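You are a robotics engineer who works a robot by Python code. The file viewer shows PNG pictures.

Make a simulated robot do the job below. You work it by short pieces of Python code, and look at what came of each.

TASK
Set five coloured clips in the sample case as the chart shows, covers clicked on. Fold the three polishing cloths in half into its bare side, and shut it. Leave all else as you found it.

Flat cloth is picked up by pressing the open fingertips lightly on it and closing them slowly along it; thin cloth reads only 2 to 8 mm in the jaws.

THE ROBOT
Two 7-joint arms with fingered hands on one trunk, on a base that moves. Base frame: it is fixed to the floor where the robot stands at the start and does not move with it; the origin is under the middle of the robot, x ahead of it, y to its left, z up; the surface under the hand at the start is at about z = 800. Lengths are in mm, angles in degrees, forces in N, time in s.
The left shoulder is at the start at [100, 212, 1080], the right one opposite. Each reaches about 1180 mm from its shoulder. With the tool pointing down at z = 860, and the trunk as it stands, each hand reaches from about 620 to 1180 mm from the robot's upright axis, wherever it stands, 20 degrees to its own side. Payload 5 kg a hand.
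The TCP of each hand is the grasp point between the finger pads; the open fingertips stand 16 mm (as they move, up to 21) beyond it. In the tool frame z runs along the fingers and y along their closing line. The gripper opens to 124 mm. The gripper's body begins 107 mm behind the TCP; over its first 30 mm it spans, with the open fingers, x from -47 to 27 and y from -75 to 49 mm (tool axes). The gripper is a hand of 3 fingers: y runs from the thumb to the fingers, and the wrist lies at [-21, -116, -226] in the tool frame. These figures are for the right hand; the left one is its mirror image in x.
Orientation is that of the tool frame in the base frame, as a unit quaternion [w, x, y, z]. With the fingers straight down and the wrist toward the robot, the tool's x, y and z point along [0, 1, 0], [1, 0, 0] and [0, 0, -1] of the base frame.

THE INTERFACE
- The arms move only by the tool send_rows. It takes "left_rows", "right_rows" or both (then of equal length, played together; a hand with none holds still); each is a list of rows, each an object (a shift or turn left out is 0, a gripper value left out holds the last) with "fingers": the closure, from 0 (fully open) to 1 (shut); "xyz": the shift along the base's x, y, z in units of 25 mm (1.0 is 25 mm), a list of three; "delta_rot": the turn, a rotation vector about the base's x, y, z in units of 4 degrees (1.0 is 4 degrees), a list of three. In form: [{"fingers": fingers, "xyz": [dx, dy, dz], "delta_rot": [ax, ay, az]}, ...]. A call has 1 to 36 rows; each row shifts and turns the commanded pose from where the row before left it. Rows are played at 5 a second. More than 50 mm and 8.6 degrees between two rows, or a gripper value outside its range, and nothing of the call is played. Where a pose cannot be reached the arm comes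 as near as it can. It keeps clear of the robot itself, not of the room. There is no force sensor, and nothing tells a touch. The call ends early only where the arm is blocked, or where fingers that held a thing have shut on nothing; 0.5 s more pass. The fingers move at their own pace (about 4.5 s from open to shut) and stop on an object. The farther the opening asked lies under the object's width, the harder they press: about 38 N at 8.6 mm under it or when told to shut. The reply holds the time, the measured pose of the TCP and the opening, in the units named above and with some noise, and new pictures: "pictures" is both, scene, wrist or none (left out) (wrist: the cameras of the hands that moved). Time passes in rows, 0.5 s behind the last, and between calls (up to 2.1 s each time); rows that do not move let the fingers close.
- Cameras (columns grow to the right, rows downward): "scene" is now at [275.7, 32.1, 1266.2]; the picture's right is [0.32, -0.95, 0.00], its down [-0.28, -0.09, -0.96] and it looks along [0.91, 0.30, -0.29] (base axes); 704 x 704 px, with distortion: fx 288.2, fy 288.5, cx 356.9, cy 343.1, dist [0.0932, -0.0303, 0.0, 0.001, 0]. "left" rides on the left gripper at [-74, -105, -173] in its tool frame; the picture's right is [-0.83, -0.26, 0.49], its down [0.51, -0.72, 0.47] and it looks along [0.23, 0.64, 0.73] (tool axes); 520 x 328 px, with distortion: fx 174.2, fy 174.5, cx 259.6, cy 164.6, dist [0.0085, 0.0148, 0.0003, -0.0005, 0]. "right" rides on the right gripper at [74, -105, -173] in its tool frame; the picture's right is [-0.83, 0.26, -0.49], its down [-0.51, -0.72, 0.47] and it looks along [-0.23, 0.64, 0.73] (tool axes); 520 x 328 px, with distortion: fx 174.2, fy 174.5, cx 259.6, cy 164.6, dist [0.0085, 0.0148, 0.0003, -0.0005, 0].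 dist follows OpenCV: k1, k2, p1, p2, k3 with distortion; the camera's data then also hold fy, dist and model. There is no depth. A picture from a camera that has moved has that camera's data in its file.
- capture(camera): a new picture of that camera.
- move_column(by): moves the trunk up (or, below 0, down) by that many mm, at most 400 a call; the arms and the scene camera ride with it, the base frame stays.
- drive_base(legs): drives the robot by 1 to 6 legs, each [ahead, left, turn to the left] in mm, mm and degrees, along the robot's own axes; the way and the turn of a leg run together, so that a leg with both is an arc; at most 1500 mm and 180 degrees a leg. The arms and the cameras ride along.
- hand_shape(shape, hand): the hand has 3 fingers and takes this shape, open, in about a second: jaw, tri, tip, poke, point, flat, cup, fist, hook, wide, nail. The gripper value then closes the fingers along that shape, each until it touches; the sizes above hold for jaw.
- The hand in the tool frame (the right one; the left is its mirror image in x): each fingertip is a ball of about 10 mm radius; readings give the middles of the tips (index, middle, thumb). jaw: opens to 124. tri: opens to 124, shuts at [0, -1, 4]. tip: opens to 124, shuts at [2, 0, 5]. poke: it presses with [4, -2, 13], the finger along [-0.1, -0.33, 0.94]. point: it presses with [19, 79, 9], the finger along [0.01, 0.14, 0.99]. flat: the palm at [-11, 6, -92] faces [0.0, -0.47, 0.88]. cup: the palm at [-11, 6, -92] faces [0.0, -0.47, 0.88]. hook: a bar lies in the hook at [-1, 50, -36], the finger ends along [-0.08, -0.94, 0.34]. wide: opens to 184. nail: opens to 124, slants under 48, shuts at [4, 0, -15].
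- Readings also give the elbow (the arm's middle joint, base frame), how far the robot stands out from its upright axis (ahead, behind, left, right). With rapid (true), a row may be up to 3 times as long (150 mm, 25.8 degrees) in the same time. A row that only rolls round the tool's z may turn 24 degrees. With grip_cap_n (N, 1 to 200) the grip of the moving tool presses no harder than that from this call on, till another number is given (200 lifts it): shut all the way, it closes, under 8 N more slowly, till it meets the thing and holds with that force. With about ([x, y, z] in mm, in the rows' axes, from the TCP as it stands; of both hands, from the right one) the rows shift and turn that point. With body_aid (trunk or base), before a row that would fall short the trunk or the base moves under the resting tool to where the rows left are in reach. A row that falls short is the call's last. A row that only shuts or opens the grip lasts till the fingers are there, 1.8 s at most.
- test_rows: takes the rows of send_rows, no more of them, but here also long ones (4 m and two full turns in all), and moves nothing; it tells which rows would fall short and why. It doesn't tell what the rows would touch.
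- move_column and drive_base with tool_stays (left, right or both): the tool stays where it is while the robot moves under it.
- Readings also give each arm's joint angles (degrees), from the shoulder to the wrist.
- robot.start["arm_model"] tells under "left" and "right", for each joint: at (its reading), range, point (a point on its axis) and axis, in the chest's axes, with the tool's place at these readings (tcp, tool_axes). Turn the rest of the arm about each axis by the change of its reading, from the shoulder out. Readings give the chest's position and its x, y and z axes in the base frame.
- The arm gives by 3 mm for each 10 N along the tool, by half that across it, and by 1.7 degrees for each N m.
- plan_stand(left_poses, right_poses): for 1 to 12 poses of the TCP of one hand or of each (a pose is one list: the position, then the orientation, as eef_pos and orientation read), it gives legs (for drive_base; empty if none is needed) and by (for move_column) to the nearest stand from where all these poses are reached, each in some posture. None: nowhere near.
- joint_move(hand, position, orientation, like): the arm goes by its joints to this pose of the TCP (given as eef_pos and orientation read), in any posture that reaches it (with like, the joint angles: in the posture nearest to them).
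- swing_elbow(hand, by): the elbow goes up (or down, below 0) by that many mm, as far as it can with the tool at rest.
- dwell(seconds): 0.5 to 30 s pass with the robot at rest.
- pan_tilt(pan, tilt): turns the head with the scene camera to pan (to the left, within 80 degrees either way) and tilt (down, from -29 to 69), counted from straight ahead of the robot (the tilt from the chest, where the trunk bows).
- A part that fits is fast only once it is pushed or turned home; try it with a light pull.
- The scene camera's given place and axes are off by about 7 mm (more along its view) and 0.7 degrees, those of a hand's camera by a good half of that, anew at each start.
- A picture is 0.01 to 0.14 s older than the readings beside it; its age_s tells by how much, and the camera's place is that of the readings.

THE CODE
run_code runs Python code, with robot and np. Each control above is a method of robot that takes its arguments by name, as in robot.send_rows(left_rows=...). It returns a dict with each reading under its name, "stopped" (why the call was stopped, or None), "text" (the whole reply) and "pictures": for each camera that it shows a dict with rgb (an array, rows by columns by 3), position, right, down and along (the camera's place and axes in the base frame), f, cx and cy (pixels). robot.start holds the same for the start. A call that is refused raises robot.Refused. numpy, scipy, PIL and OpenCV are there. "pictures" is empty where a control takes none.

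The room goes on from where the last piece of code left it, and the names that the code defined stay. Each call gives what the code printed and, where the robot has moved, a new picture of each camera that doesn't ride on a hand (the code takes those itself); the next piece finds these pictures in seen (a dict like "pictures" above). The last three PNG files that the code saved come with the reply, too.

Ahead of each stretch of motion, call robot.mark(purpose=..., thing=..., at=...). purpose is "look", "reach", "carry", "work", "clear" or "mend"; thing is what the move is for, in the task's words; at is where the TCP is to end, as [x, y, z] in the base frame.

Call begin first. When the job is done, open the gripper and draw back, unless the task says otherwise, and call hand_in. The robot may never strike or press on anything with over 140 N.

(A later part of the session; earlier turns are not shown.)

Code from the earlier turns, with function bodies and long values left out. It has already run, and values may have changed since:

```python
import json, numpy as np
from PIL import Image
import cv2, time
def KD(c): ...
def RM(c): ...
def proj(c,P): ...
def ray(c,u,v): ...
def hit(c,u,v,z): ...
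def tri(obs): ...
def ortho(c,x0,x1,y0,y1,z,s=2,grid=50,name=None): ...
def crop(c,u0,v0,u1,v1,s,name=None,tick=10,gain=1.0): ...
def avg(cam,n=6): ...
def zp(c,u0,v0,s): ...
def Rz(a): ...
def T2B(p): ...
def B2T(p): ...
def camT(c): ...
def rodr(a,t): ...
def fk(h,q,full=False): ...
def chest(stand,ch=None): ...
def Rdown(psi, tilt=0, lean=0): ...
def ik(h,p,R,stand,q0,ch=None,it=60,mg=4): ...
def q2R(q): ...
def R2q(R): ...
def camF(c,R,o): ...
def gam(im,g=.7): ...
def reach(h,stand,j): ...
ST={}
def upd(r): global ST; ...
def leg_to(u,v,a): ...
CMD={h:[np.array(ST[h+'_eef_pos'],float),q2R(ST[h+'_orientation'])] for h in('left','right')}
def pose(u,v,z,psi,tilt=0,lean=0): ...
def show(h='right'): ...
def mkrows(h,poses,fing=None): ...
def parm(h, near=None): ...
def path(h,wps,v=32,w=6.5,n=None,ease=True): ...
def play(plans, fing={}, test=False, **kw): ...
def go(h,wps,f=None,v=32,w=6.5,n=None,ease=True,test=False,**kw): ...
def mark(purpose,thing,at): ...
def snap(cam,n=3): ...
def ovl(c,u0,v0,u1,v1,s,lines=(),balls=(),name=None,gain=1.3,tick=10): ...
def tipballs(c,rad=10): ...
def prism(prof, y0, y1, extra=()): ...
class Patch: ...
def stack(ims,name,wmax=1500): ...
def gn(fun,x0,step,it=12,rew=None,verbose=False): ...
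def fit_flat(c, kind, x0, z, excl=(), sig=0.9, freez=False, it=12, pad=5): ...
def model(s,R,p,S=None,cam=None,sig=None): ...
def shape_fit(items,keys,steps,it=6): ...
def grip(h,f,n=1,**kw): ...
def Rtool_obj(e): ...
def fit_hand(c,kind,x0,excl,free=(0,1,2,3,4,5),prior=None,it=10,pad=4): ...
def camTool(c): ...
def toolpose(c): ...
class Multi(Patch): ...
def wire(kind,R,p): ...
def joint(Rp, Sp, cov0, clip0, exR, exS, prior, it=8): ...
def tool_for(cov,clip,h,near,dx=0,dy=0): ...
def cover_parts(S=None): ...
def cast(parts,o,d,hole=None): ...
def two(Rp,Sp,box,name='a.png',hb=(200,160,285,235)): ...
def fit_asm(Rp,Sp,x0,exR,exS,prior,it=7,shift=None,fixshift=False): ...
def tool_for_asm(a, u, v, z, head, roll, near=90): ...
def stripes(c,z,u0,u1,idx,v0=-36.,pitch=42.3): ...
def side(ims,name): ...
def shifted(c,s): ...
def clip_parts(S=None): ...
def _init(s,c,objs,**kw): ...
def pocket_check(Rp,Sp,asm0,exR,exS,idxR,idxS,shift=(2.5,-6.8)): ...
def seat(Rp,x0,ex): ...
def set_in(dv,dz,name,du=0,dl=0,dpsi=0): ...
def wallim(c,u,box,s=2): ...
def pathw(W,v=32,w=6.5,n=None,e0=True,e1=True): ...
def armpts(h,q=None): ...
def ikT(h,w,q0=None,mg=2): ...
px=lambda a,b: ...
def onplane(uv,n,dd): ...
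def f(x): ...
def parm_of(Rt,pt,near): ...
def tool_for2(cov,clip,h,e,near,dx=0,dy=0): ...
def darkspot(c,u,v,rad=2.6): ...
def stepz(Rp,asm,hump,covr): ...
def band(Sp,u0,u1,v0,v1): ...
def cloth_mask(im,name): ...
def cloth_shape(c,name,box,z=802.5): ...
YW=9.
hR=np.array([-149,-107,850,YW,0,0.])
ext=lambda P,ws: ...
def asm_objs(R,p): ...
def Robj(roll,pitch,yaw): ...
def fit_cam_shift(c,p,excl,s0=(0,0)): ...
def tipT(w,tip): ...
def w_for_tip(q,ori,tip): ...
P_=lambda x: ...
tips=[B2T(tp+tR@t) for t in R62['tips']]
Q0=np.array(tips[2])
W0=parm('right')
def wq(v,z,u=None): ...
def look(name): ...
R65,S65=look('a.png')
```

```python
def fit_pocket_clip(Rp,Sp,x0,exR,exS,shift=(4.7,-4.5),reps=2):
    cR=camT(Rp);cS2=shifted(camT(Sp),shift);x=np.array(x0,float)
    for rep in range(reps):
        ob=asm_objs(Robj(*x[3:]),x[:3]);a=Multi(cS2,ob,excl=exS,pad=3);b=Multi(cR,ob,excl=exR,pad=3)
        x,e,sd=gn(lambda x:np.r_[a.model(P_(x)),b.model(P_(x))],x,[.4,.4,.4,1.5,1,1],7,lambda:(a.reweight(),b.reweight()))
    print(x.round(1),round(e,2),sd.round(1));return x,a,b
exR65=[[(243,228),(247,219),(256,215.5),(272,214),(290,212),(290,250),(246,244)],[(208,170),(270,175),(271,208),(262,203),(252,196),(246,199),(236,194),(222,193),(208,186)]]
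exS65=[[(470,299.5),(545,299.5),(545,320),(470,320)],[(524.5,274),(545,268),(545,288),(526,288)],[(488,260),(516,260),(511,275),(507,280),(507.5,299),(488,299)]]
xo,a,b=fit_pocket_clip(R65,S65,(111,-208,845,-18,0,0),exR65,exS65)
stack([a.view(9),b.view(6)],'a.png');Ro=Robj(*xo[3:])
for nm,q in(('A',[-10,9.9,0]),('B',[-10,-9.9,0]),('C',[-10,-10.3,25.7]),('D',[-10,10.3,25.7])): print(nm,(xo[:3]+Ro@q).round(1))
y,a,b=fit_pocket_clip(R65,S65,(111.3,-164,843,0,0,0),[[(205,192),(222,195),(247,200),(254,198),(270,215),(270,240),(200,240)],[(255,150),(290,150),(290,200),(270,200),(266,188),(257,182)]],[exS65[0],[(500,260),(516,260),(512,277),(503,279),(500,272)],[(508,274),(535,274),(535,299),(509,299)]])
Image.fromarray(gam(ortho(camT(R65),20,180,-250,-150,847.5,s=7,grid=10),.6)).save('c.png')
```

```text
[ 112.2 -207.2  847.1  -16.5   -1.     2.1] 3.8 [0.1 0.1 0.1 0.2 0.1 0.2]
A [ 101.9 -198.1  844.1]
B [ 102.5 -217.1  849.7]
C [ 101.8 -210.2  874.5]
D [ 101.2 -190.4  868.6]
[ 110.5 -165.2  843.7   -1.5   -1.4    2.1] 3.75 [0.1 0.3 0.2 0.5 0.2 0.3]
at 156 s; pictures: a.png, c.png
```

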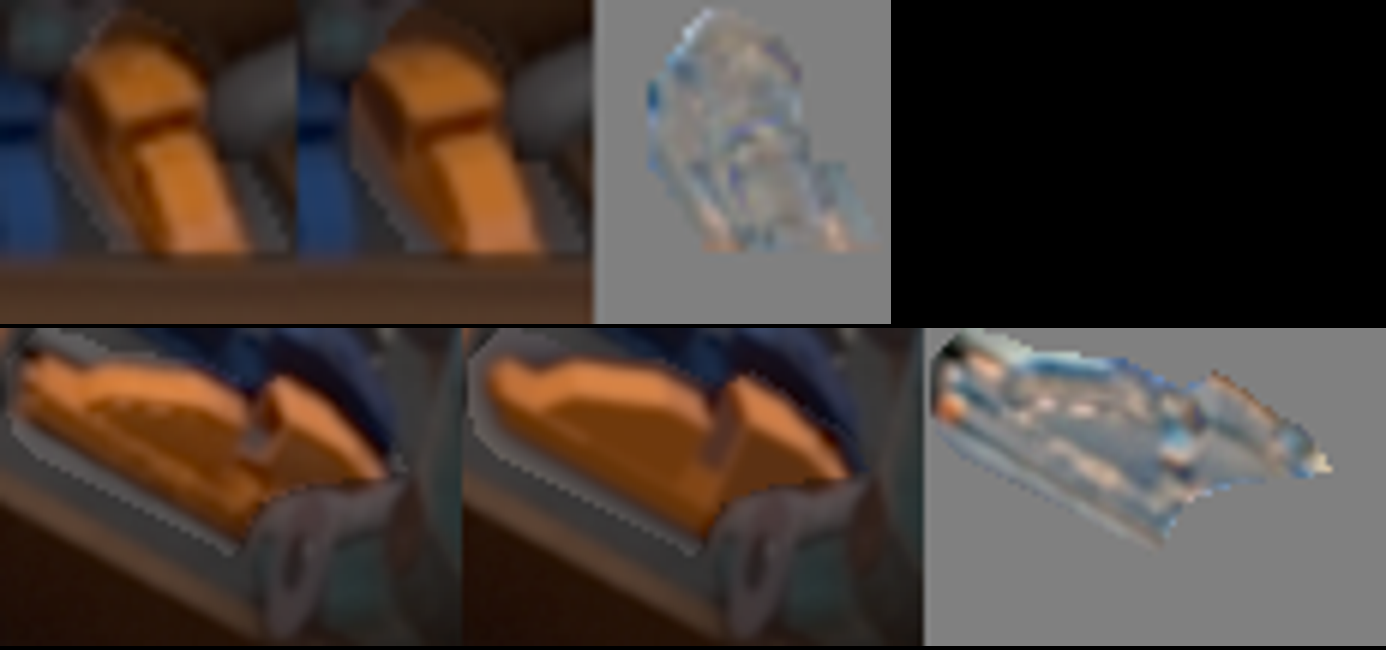

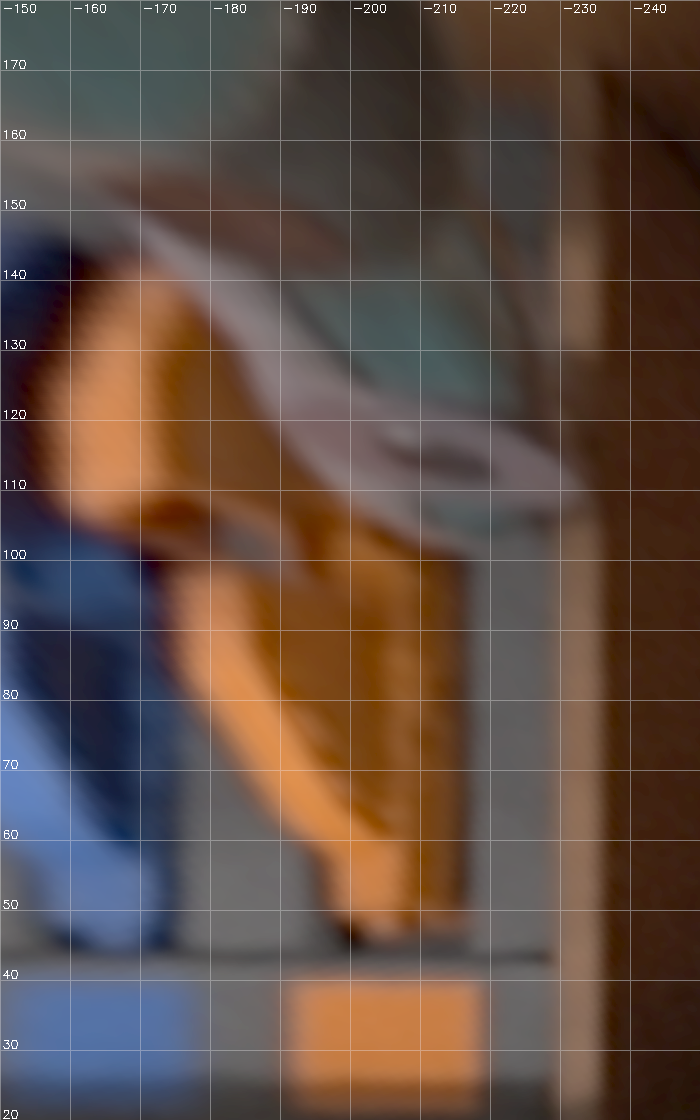

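```python
mark('mend','orange clip',wq(-222,860))
r=play({'right':np.array([wq(-226,861.3),wq(-223.6,860),wq(-221.6,859.5)])})
R66,S66=look('a.png')
r=play({'right':np.array([wq(-226,861.5),wq(-231,867)])})
R67,S67=look('b.png')
```

```text
right at [ 100.8 -196.2  876.8] psi 89.9 meas-cmd [-1.2 -2.4  2.3] [ 0.1 -0.   0. ] grip 42.6 [[7.6, 31.1, 5.1], [-15.0, 30.8, 4.2], [0.2, -31.9, 4.1]] q [115.8, 51.4, -75.4, 55.3, 142.5, -78.3, -90.4] t 157.3
thumb [ 101.7 -222.7  859.9]
right at [ 101.8 -205.1  882.6] psi 89.9 meas-cmd [-0.2 -1.9  0.6] [-0.1  0.1  0.1] grip 42.2 [[7.6, 31.1, 5.1], [-15.0, 30.8, 4.2], [0.2, -31.9, 4.1]] q [117.1, 51.5, -77.0, 54.0, 143.7, -79.3, -91.2] t 158.1
thumb [ 102.7 -231.5  865.5]
at 158 s; pictures: scene, a.png, b.png
```

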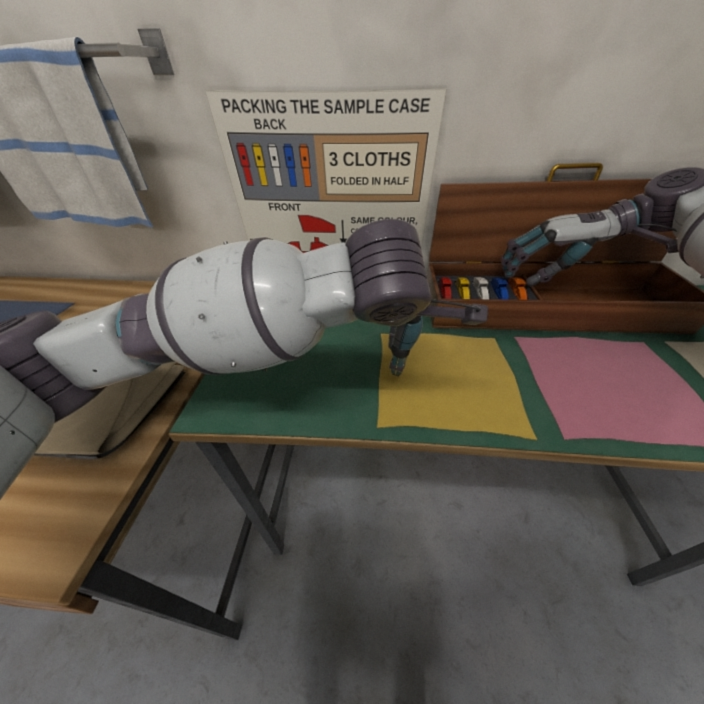

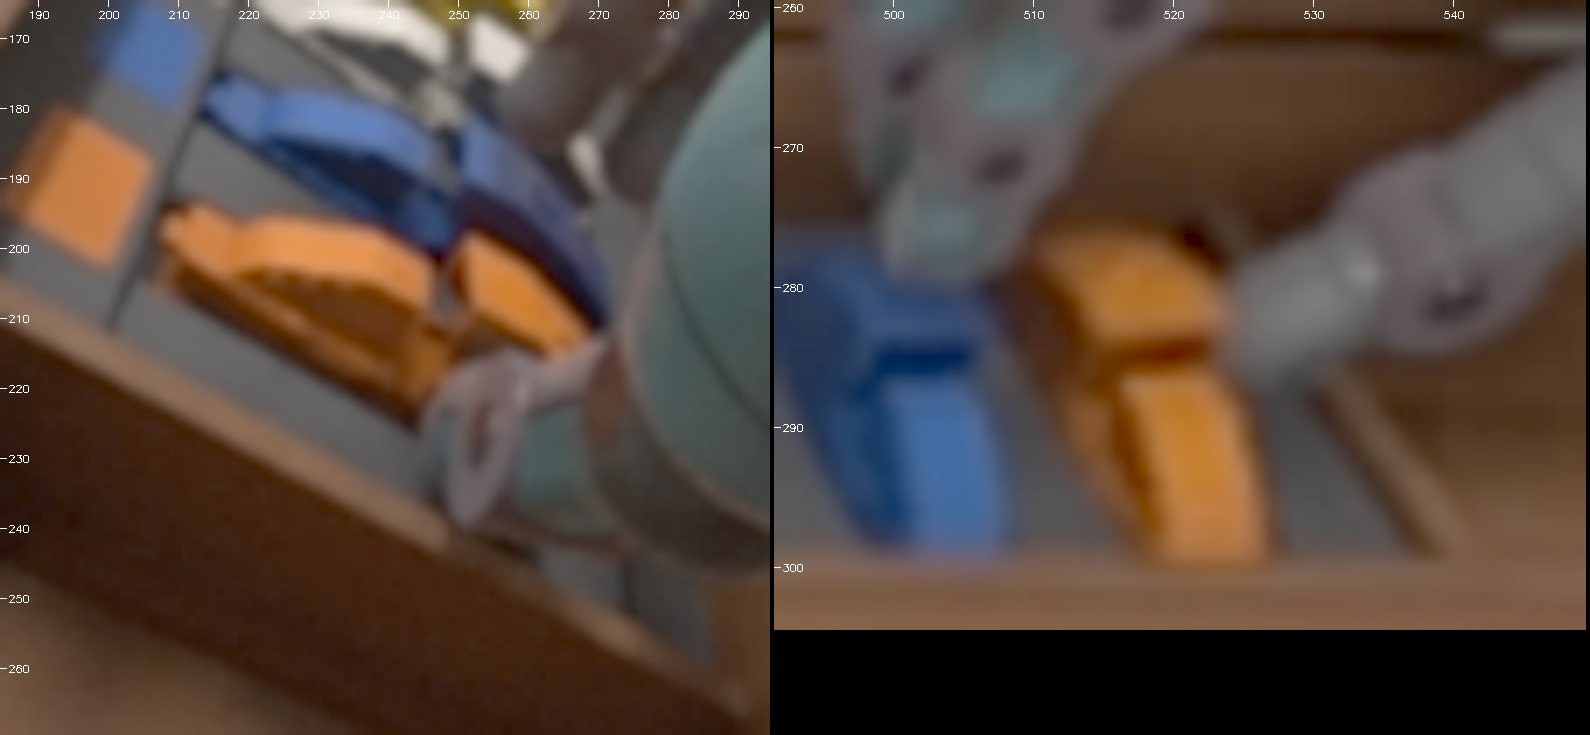

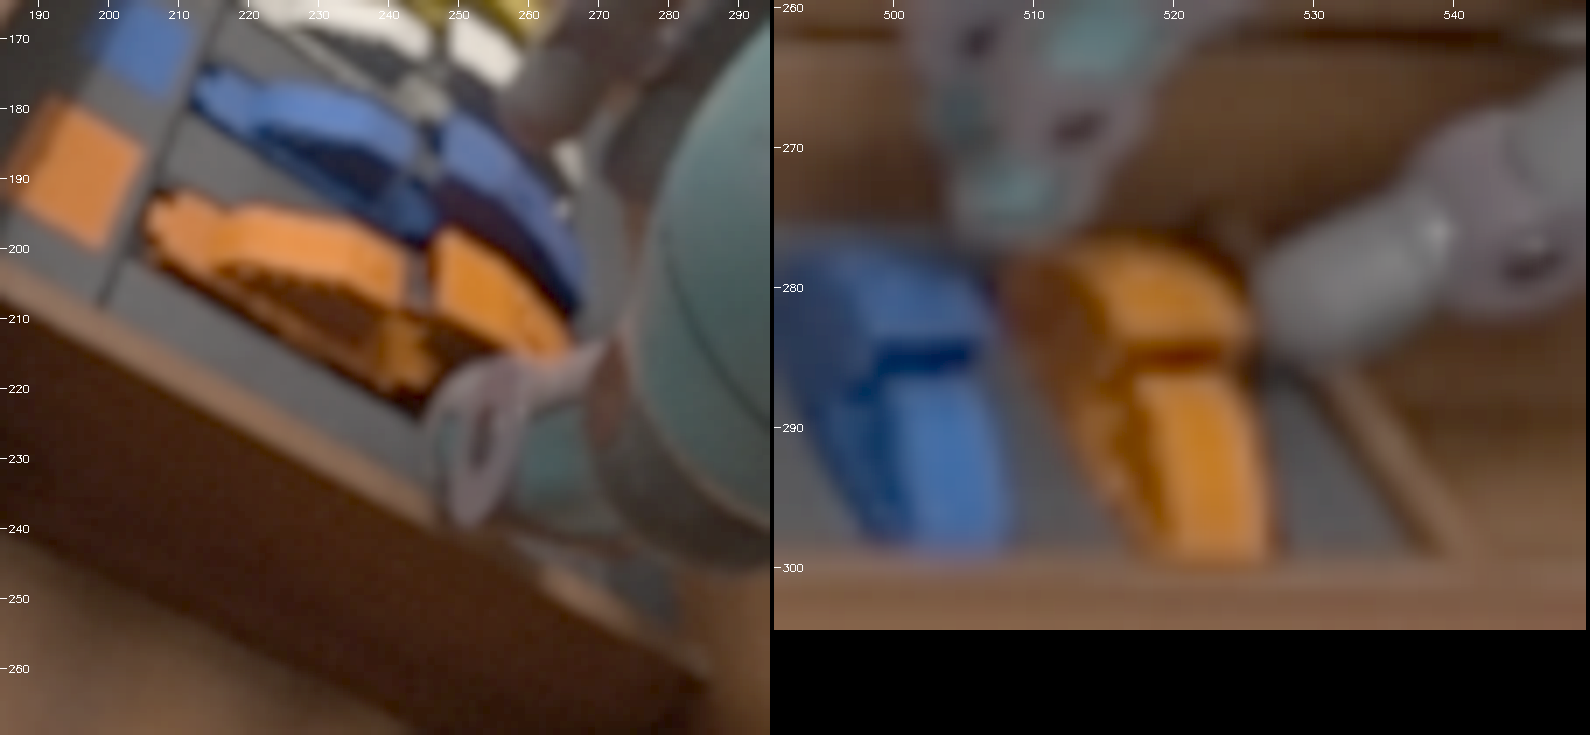

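```python
xo,a,b=fit_pocket_clip(R67,S67,(111,-206,843.5,-2,0,0),exR65,[exS65[0],[(526,274),(545,268),(545,288),(527,288)],[(488,260),(518,260),(513,276),(507,278),(507.5,299),(488,299)]])
if abs(xo[3])<5 and xo[2]<845.5:
    w0=parm('right');w1=w0+[0,-4,30,0,0,0]
    mark('clear','orange clip',w1)
    P=pathw([w0,w1,(85,-200,942,84,-22,-7),(-20,-170,945,50,-11,-4),(-125,-122,897,17,-2,0),hR+[4,0,0,0,0,0]],v=36,w=7.4)
    print(P[:4].round(0))
    r=play({'right':P[:3]})
    mark('reach','yellow polishing cloth',P[-1])
    r=play({'right':P[3:]})
R68=snap('right',4);L68=snap('left',6);S68=snap('scene',8)
side([crop(S68,430,262,545,305,8,gain=1.7),crop(L68,245,0,350,85,6,gain=1.8)],'a.png')
for c in(L68,R68):
    im=ortho(camT(c),-300,0,-165,160,802.5,s=2,grid=0);hsv=cv2.cvtColor(im,cv2.COLOR_RGB2HSV).astype(int);m=(hsv[...,0]>17)&(hsv[...,0]<34)&(hsv[...,1]>120)&(hsv[...,2]>55)
    out=[]
    for v in(60,30,0,-30,-60,-85):
        I=np.where(m[:,int((160-v)*2)])[0];out.append((v,-I.min()/2,-I.max()/2,-(I.min()+I.max())/4))
    print(c['cam'],out)
    J=np.where(m[int(205*2)])[0];print('  v at u=-205',160-J.min()/2,160-J.max()/2)
```

```text
[ 1.123e+02 -2.042e+02  8.443e+02  1.000e-01 -9.000e-01  1.400e+00] 3.6 [0.1 0.1 0.1 0.2 0.1 0.2]
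[[ 102. -206.  894.   90.  -25.   -8.]
 [ 101. -207.  920.   90.  -25.   -8.]
 [  83. -199.  942.   83.  -22.   -7.]
 [  65. -194.  943.   77.  -19.   -6.]]
right at [  81.7 -201.7  944. ] psi 83.3 meas-cmd [-0.9 -2.5  1.8] [-0.   0.2 -0.1] grip 42.2 [[7.6, 31.1, 5.1], [-15.0, 30.8, 4.2], [0.2, -31.9, 4.1]] q [122.4, 57.3, -78.6, 66.0, 139.4, -72.4, -78.4] t 159.8
right at [-145.4 -108.2  850.8] psi 9.1 meas-cmd [-0.4 -1.2  0.8] [-0.3  0.  -0.1] grip 42.2 [[7.6, 31.1, 5.1], [-15.0, 30.8, 4.2], [0.2, -31.9, 4.1]] q [131.6, 73.7, -96.3, 131.7, 58.6, -66.7, 59.7] t 163.6
left [(60, np.float64(-32.0), np.float64(-264.5), np.float64(-148.25)), (30, np.float64(-29.5), np.float64(-266.0), np.float64(-147.75)), (0, np.float64(-28.0), np.float64(-267.0), np.float64(-147.5)), (-30, np.float64(-30.0), np.float64(-266.5), np.float64(-148.25)), (-60, np.float64(-35.5), np.float64(-266.5), np.float64(-151.0)), (-85, np.float64(-38.0), np.float64(-265.5), np.float64(-151.75))]
  v at u=-205 120.0 -124.0
right [(60, np.float64(-28.0), np.float64(-260.5), np.float64(-144.25)), (30, np.float64(-26.0), np.float64(-262.0), np.float64(-144.0)), (0, np.float64(-23.5), np.float64(-263.5), np.float64(-143.5)), (-30, np.float64(-24.0), np.float64(-263.5), np.float64(-143.75)), (-60, np.float64(-29.0), np.float64(-264.0), np.float64(-146.5)), (-85, np.float64(-32.0), np.float64(-266.5), np.float64(-149.25))]
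  v at u=-205 116.5 -129.0
at 164 s; pictures: scene, a.png
```

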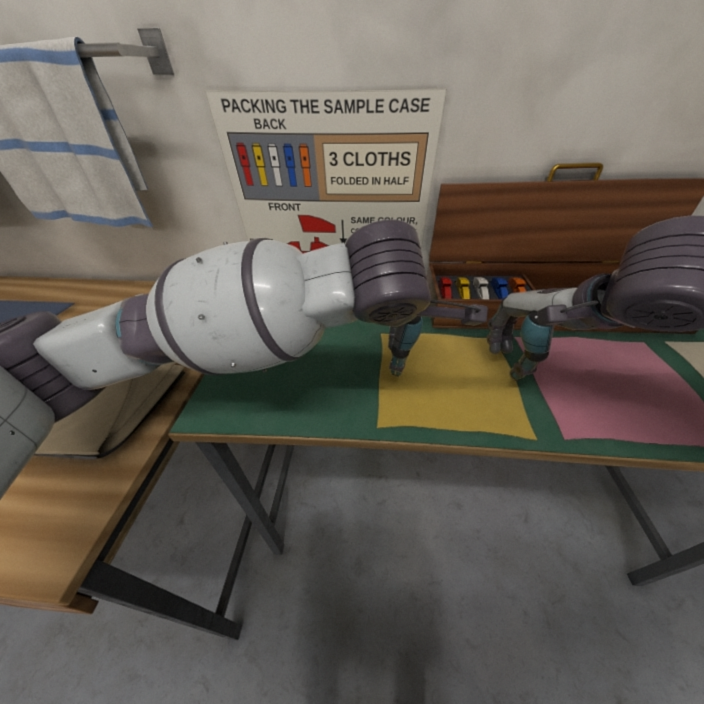

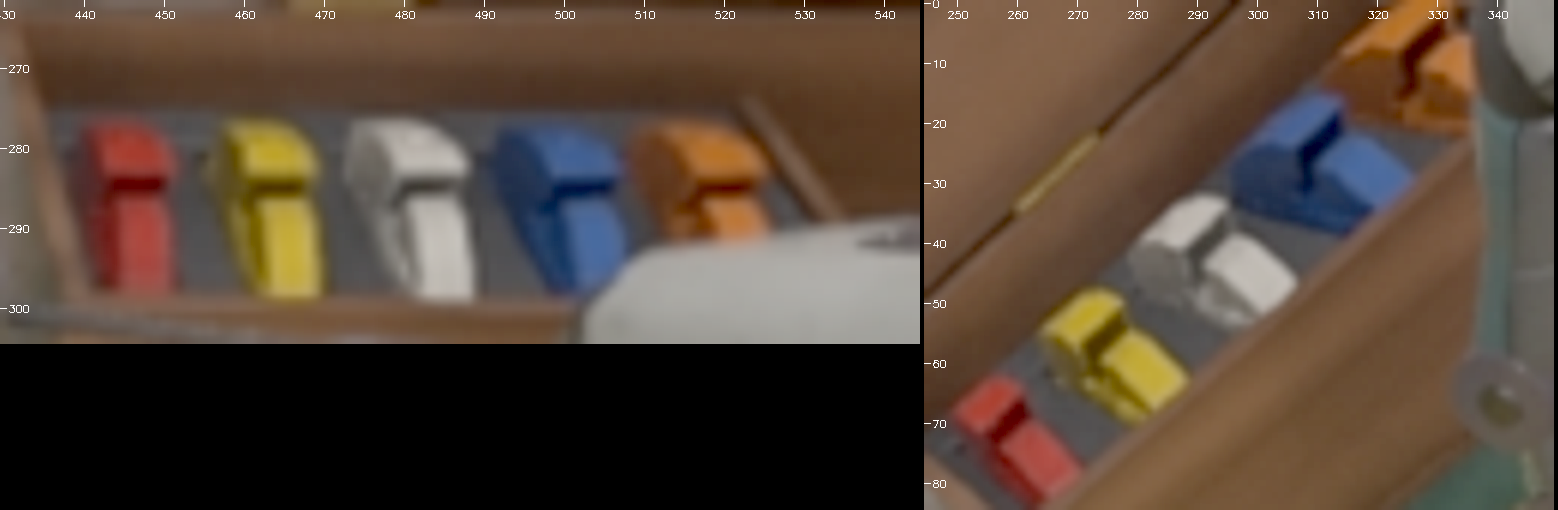

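```python
def both(WR,WL,f=None,v=32,w=6.5,n=None,test=False,**kw):
    WR=[parm('right')]+list(WR);WL=[parm('left')]+list(WL)
    n=n or max(len(pathw(WR,v,w)),len(pathw(WL,v,w)))
    return play({'right':pathw(WR,v,w,n),'left':pathw(WL,v,w,n)},{'right':f,'left':f},test,**kw)
def give(h): return B2T(ST[h+'_eef_pos'])-B2T(CMD[h][0])
gR=np.array([-148.3,-107,816.5,YW,0,0]);gL=np.array([-150.8,91,816.5,-YW,0,0])
up=lambda w,z:np.r_[w[:2],z,w[3:]]
mark('reach','yellow polishing cloth',gR)
r=play({'right':np.array([up((gR+parm('right'))/2,840),up(gR,828),up(gR,820.5),gR]),'left':np.array([up((gL+parm('left'))/2,840),up(gL,828),up(gL,820.5),gL])})
def views(name='a.png',box=None):
    Rp=snap('right',3);Lp=snap('left',3)
    side([np.array(Image.fromarray(gam(x['rgb'],.75)).resize((780,492),Image.BICUBIC)) for x in(Lp,Rp)],name);return Lp,Rp
L69,R69=views()
```

```text
right at [-149.1 -108.4  817.7] psi 9.2 meas-cmd [-0.8 -1.4  1.2] [ 0.2  0.  -0.2] grip 42.2 [[7.6, 31.1, 5.1], [-15.0, 30.8, 4.2], [0.2, -31.9, 4.1]] q [130.3, 73.5, -99.9, 131.7, 54.8, -64.3, 61.7] t 164.9
left at [-151.3   91.3  817. ] psi -9.1 meas-cmd [-0.5  0.3  0.5] [0.2 0.2 0.1] grip 44.1 [[-7.9, 31.1, 4.8], [15.1, 31.7, 5.1], [-0.5, -31.7, 3.0]] q [107.1, 27.6, -74.9, 122.2, 42.3, -94.2, 72.2] t 164.9
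at 165 s; pictures: scene, a.png
```

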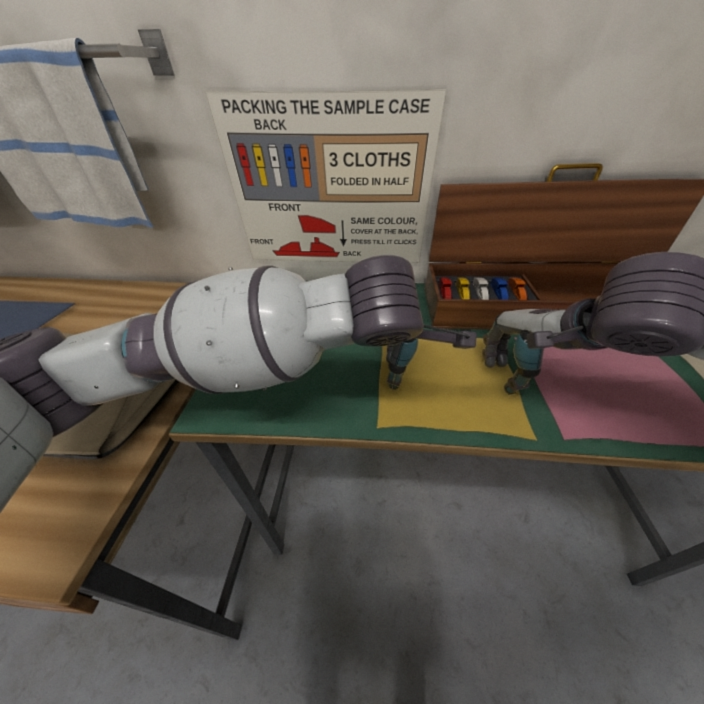

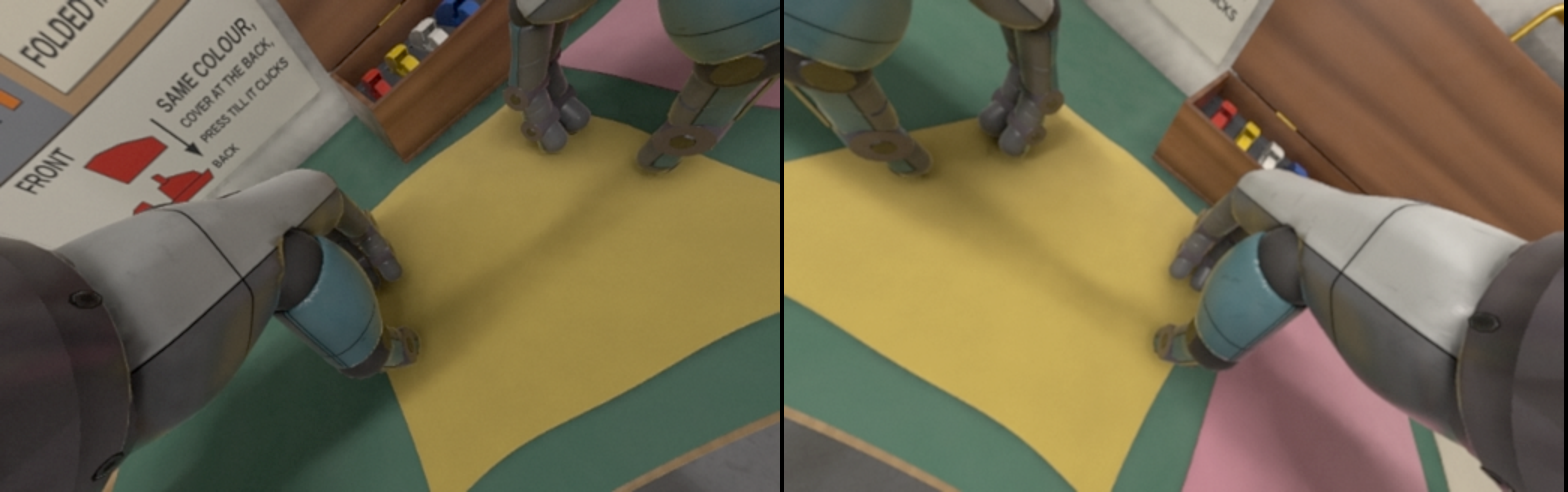

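```python
gR[2]=812.5;gL[2]=812.5
r=play({'right':np.array([gR]),'left':np.array([gL])})
L70,R70=snap('left',4),snap('right',4)
side([crop(L70,320,45,480,130,5,gain=1.5),crop(R70,45,45,205,130,5,gain=1.5)],'a.png')
```

```text
right at [-149.1 -108.6  817.2] psi 9.2 meas-cmd [-0.8 -1.6  4.7] [ 0.1 -0.1 -0.2] grip 42.9 [[7.6, 31.1, 5.1], [-15.0, 30.8, 4.2], [0.2, -31.9, 4.1]] q [130.1, 73.5, -99.8, 131.6, 54.5, -64.2, 61.7] t 165.5
left at [-151.    91.2  815.6] psi -9.2 meas-cmd [-0.2  0.2  3.1] [-0.1  0.1  0.2] grip 44.5 [[-7.9, 31.1, 4.8], [15.1, 31.7, 5.1], [-0.5, -31.7, 3.0]] q [106.9, 27.6, -75.0, 122.1, 41.8, -94.0, 72.2] t 165.5
at 165 s; pictures: scene, a.png
```

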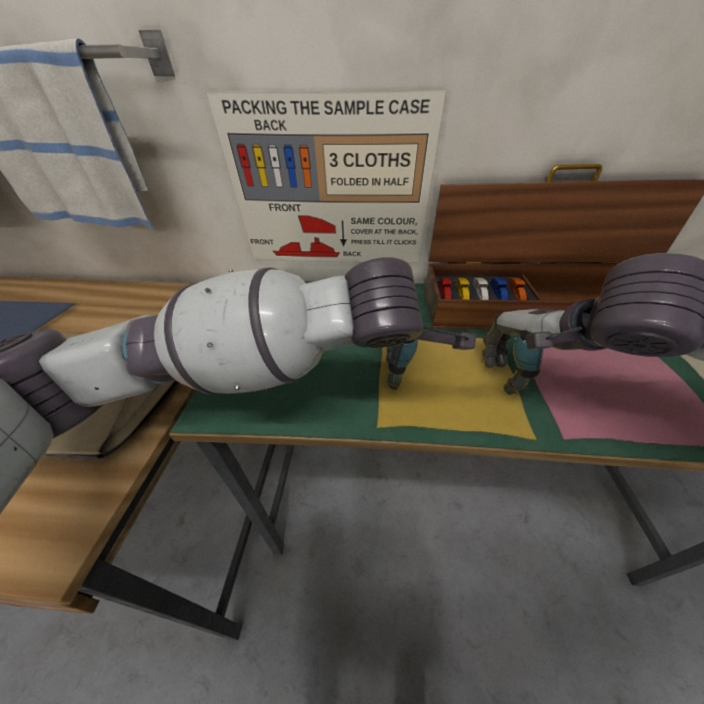

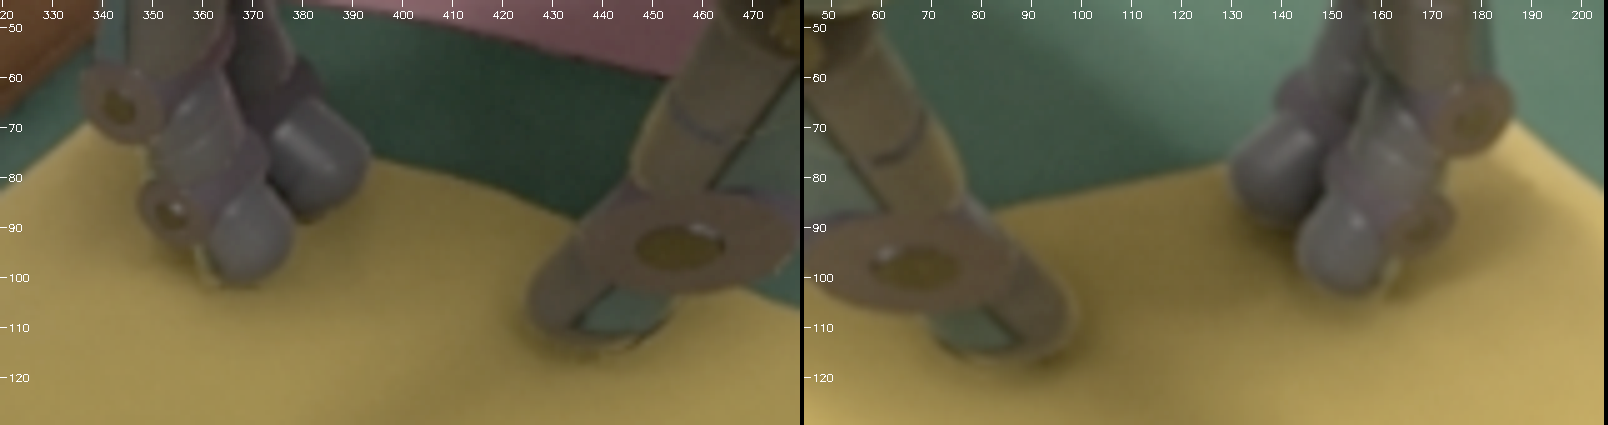

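```python
mark('work','yellow polishing cloth',gR)
fs=[0.70,0.75,0.80,0.85,0.90,1.0]
r=upd(robot.send_rows(left_rows=[{'fingers':f} for f in fs],right_rows=[{'fingers':f} for f in fs],grip_cap_n=25));show('right');show('left')
L71,R71=views()
S71=snap('scene',4);crop(S71,360,320,560,450,6,'b.png',gain=1.4)
```

```text
right at [-148.9 -107.7  815.6] psi 9.2 meas-cmd [-0.6 -0.7  3.1] [ 0.1 -0.1 -0.2] grip 8.4 [[8.0, 10.8, 3.4], [-16.0, 8.6, 1.9], [0.5, -7.1, 0.8]] q [130.0, 73.5, -99.9, 131.7, 54.3, -64.0, 61.9] t 168.2
left at [-150.9   91.6  813.9] psi -9.1 meas-cmd [-0.1  0.6  1.4] [0.1 0.1 0.1] grip 8.4 [[-9.4, 11.6, 3.1], [15.1, 9.0, 0.8], [-0.2, -0.9, -0.9]] q [106.8, 27.6, -75.0, 122.1, 41.9, -94.0, 72.2] t 168.2
at 168 s; pictures: scene, a.png, b.png
```

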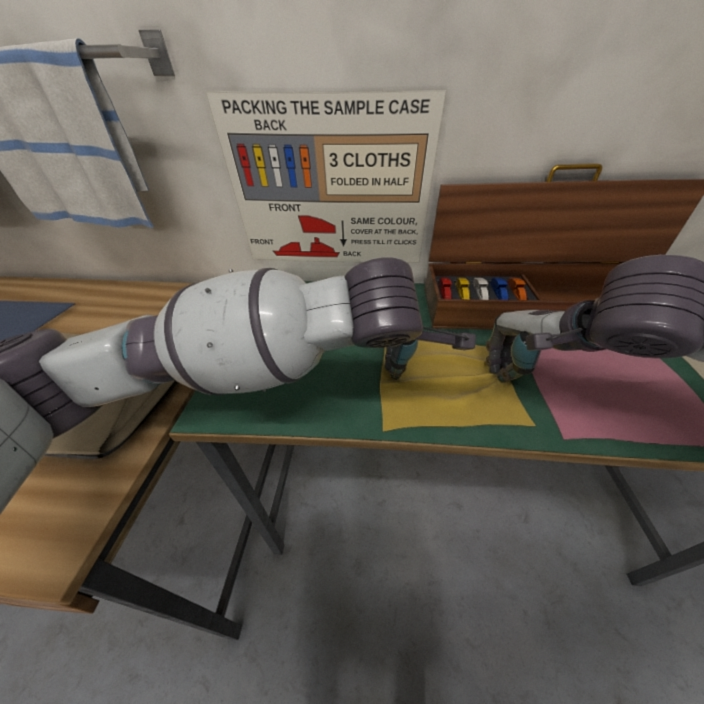

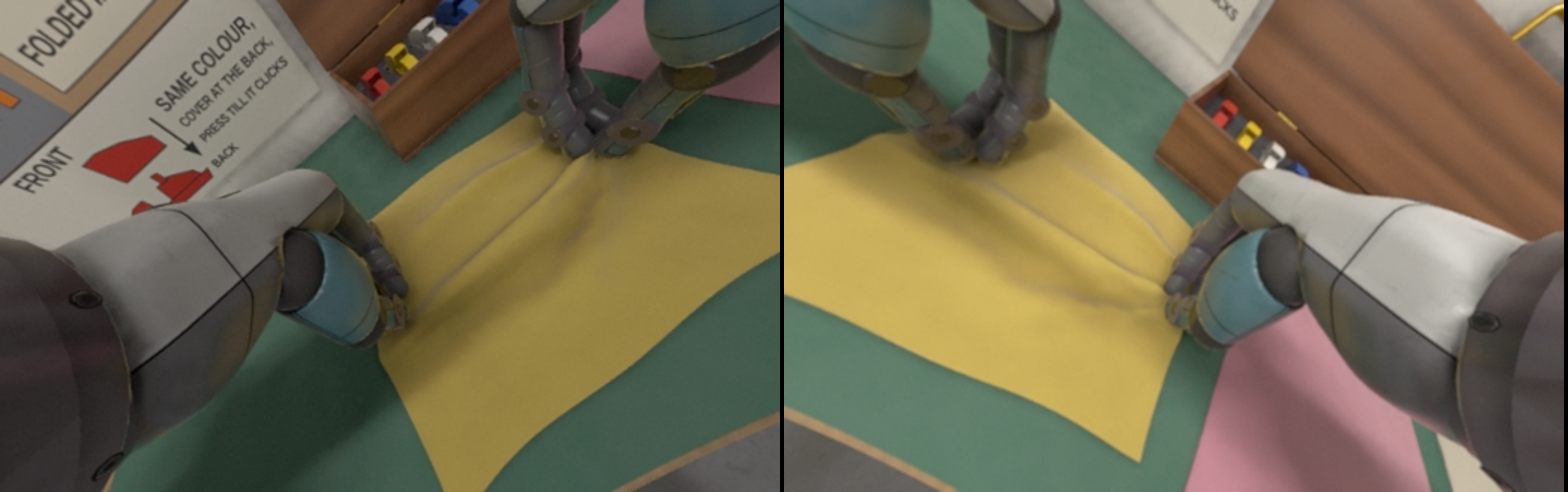

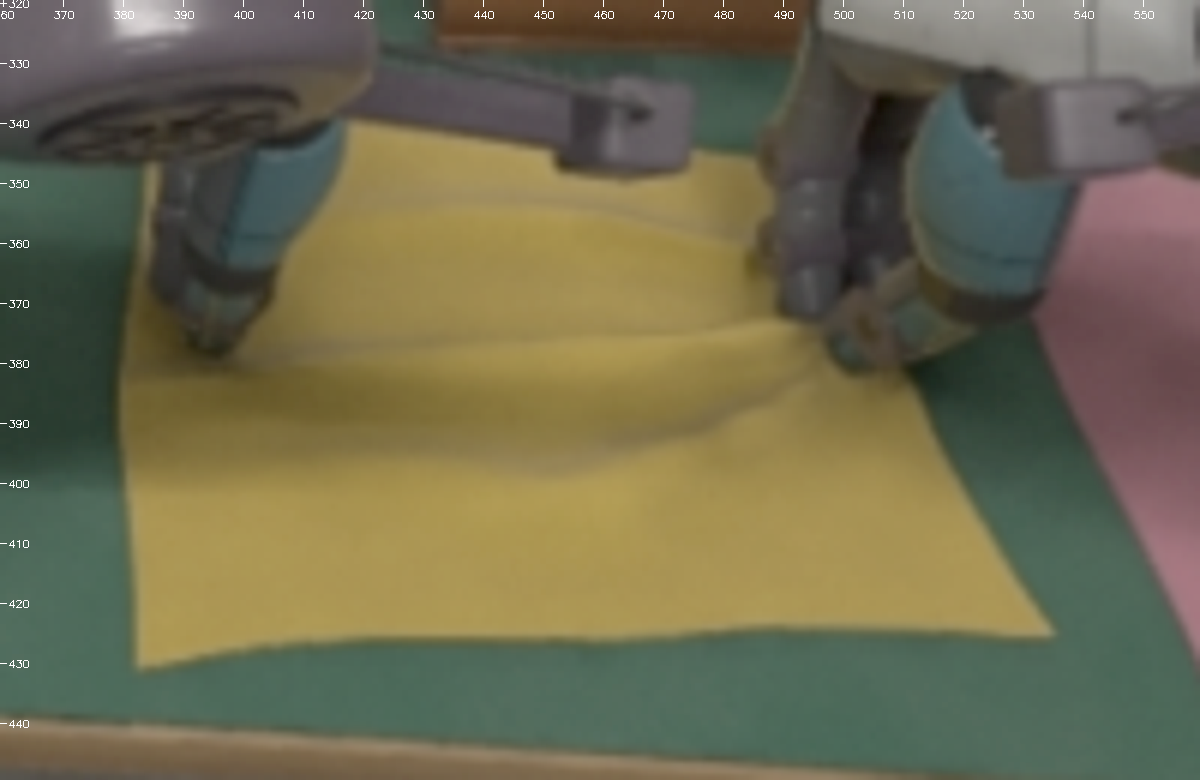

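```python
L71=snap('left',8);R71=snap('right',8);S71=snap('scene',8)
side([ortho(camT(x),-300,10,-170,150,z,s=2.4,grid=25) for x,z in((L71,800),(R71,801))],'a.png')
side([crop(L71,350,60,450,130,8,gain=1.6),crop(R71,80,60,180,130,8,gain=1.6)],'b.png')
side([ortho(camT(shifted(x,(2,-8))),-300,10,-170,150,802.5,s=2.4,grid=25) for x in(S68,S71)],'c.png')
```

```text
at 168 s; pictures: a.png, b.png, c.png
```

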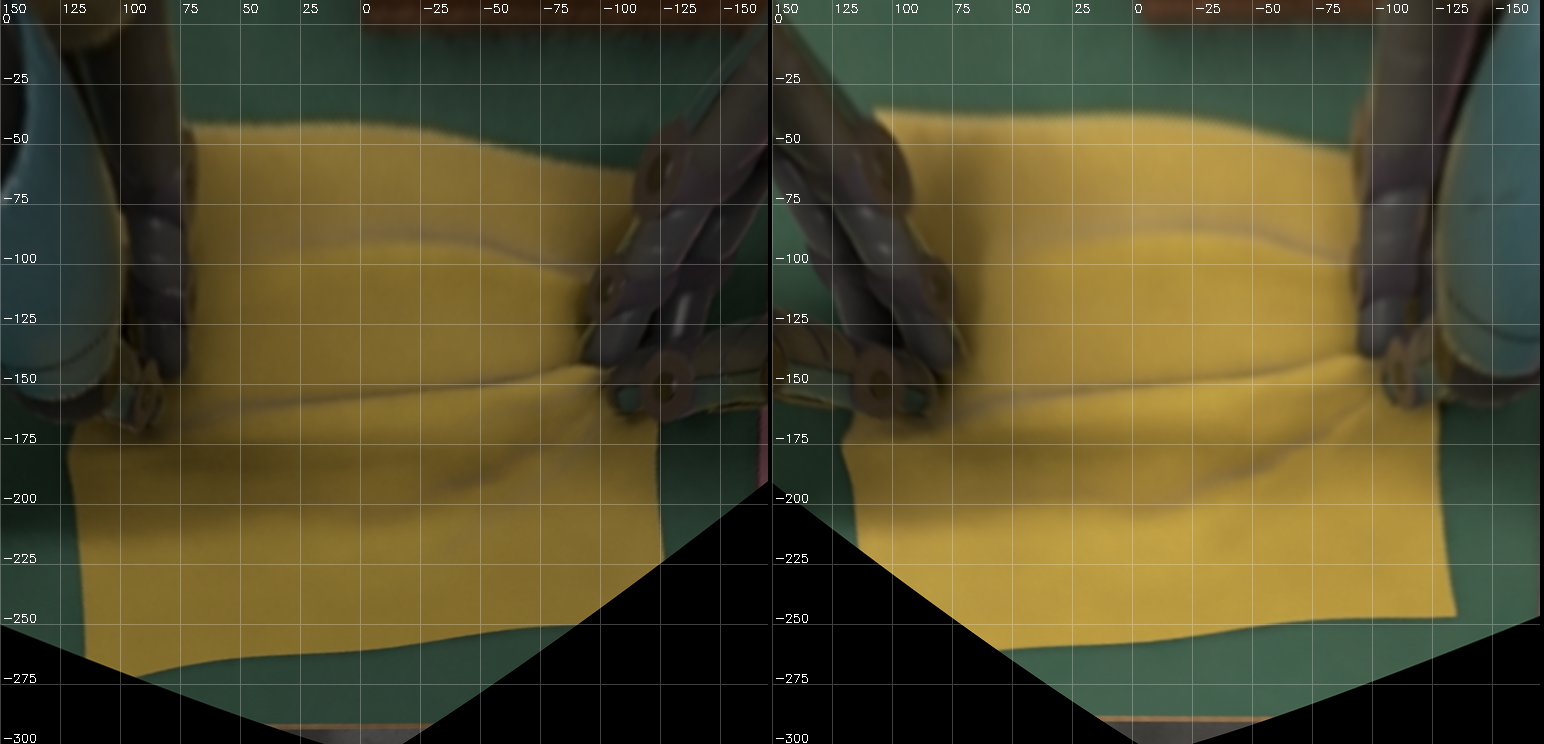

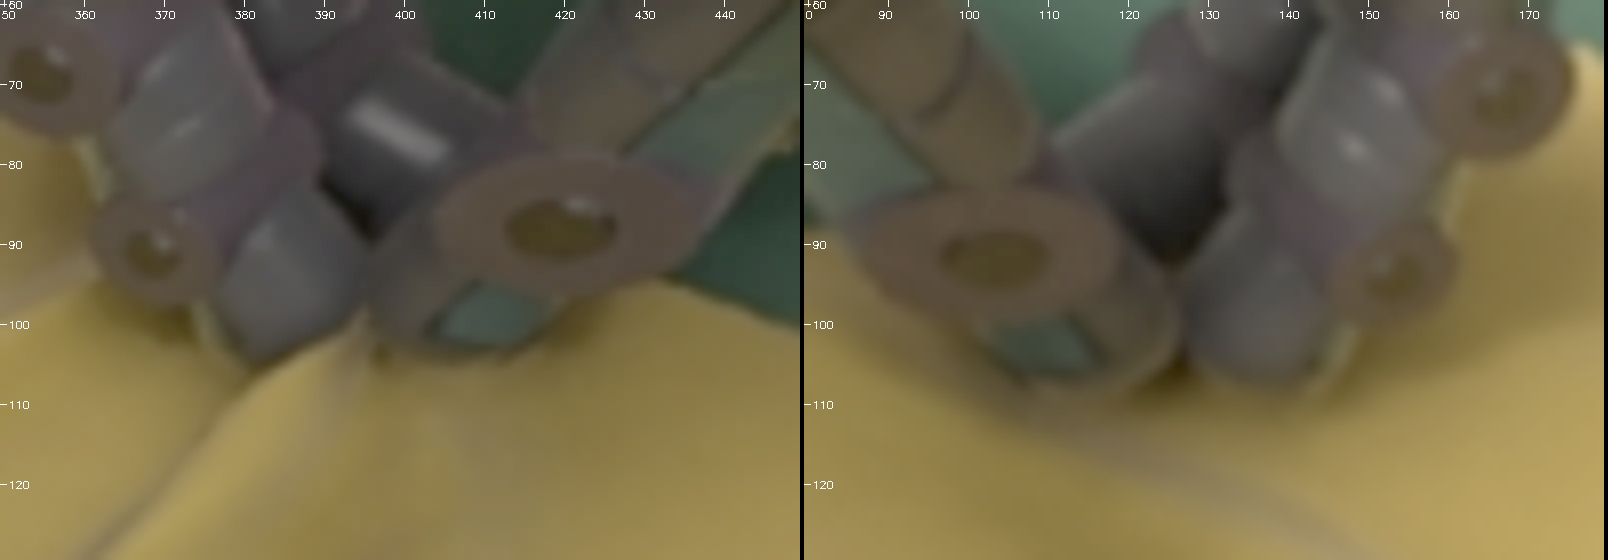

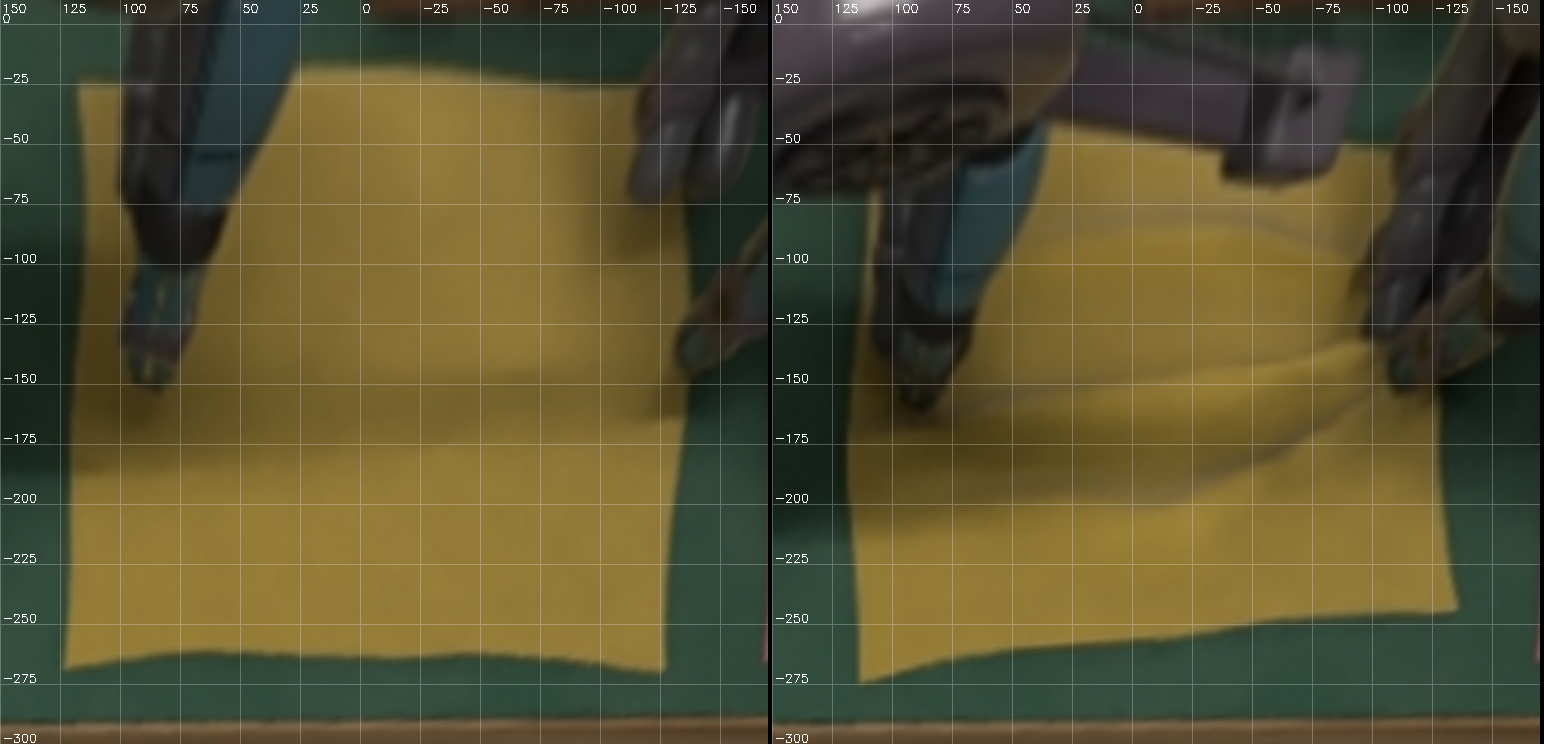

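```python
gL=np.array([-157.3,90,811.0,-YW,-1.5,0]);w0=parm('left')
mark('mend','yellow polishing cloth',gL)
P=np.array([up(w0,822),up((w0+gL)/2,829),up(gL,831),up(gL,831),up(gL,831),up(gL,830),up(gL,822),up(gL,815),gL])
r=play({'left':P},{'left':[None,0.65]+[None]*7})
Ra=snap('right',3)
r=upd(robot.send_rows(left_rows=[{'fingers':f} for f in fs],grip_cap_n=25));show('left')
L72=snap('left',5);R72=snap('right',5);S72=snap('scene',4)
side([ortho(camT(x),-300,10,-170,150,z,s=2.4,grid=25) for x,z in((L72,800),(R72,801))],'a.png')
side([crop(Ra,60,60,190,130,6,gain=1.6),crop(R72,60,60,190,130,6,gain=1.6)],'b.png')
```

```text
left at [-157.9   90.4  815.9] psi -9.2 meas-cmd [-0.6  0.4  4.9] [0.3 0.1 0.2] grip 42.2 [[-8.6, 30.7, 4.7], [15.6, 31.0, 5.1], [0.6, -32.0, 2.7]] q [106.2, 27.8, -74.8, 123.6, 40.3, -94.6, 72.8] t 170.8
left at [-157.    90.3  813.7] psi -9.2 meas-cmd [0.3 0.3 2.7] [-0.3 -0.   0.2] grip 8.0 [[-8.3, 9.8, 3.2], [15.3, 10.7, 2.5], [0.1, -0.4, -0.7]] q [106.0, 27.8, -75.1, 123.8, 39.4, -94.3, 72.9] t 173.2
at 174 s; pictures: scene, a.png, b.png
```

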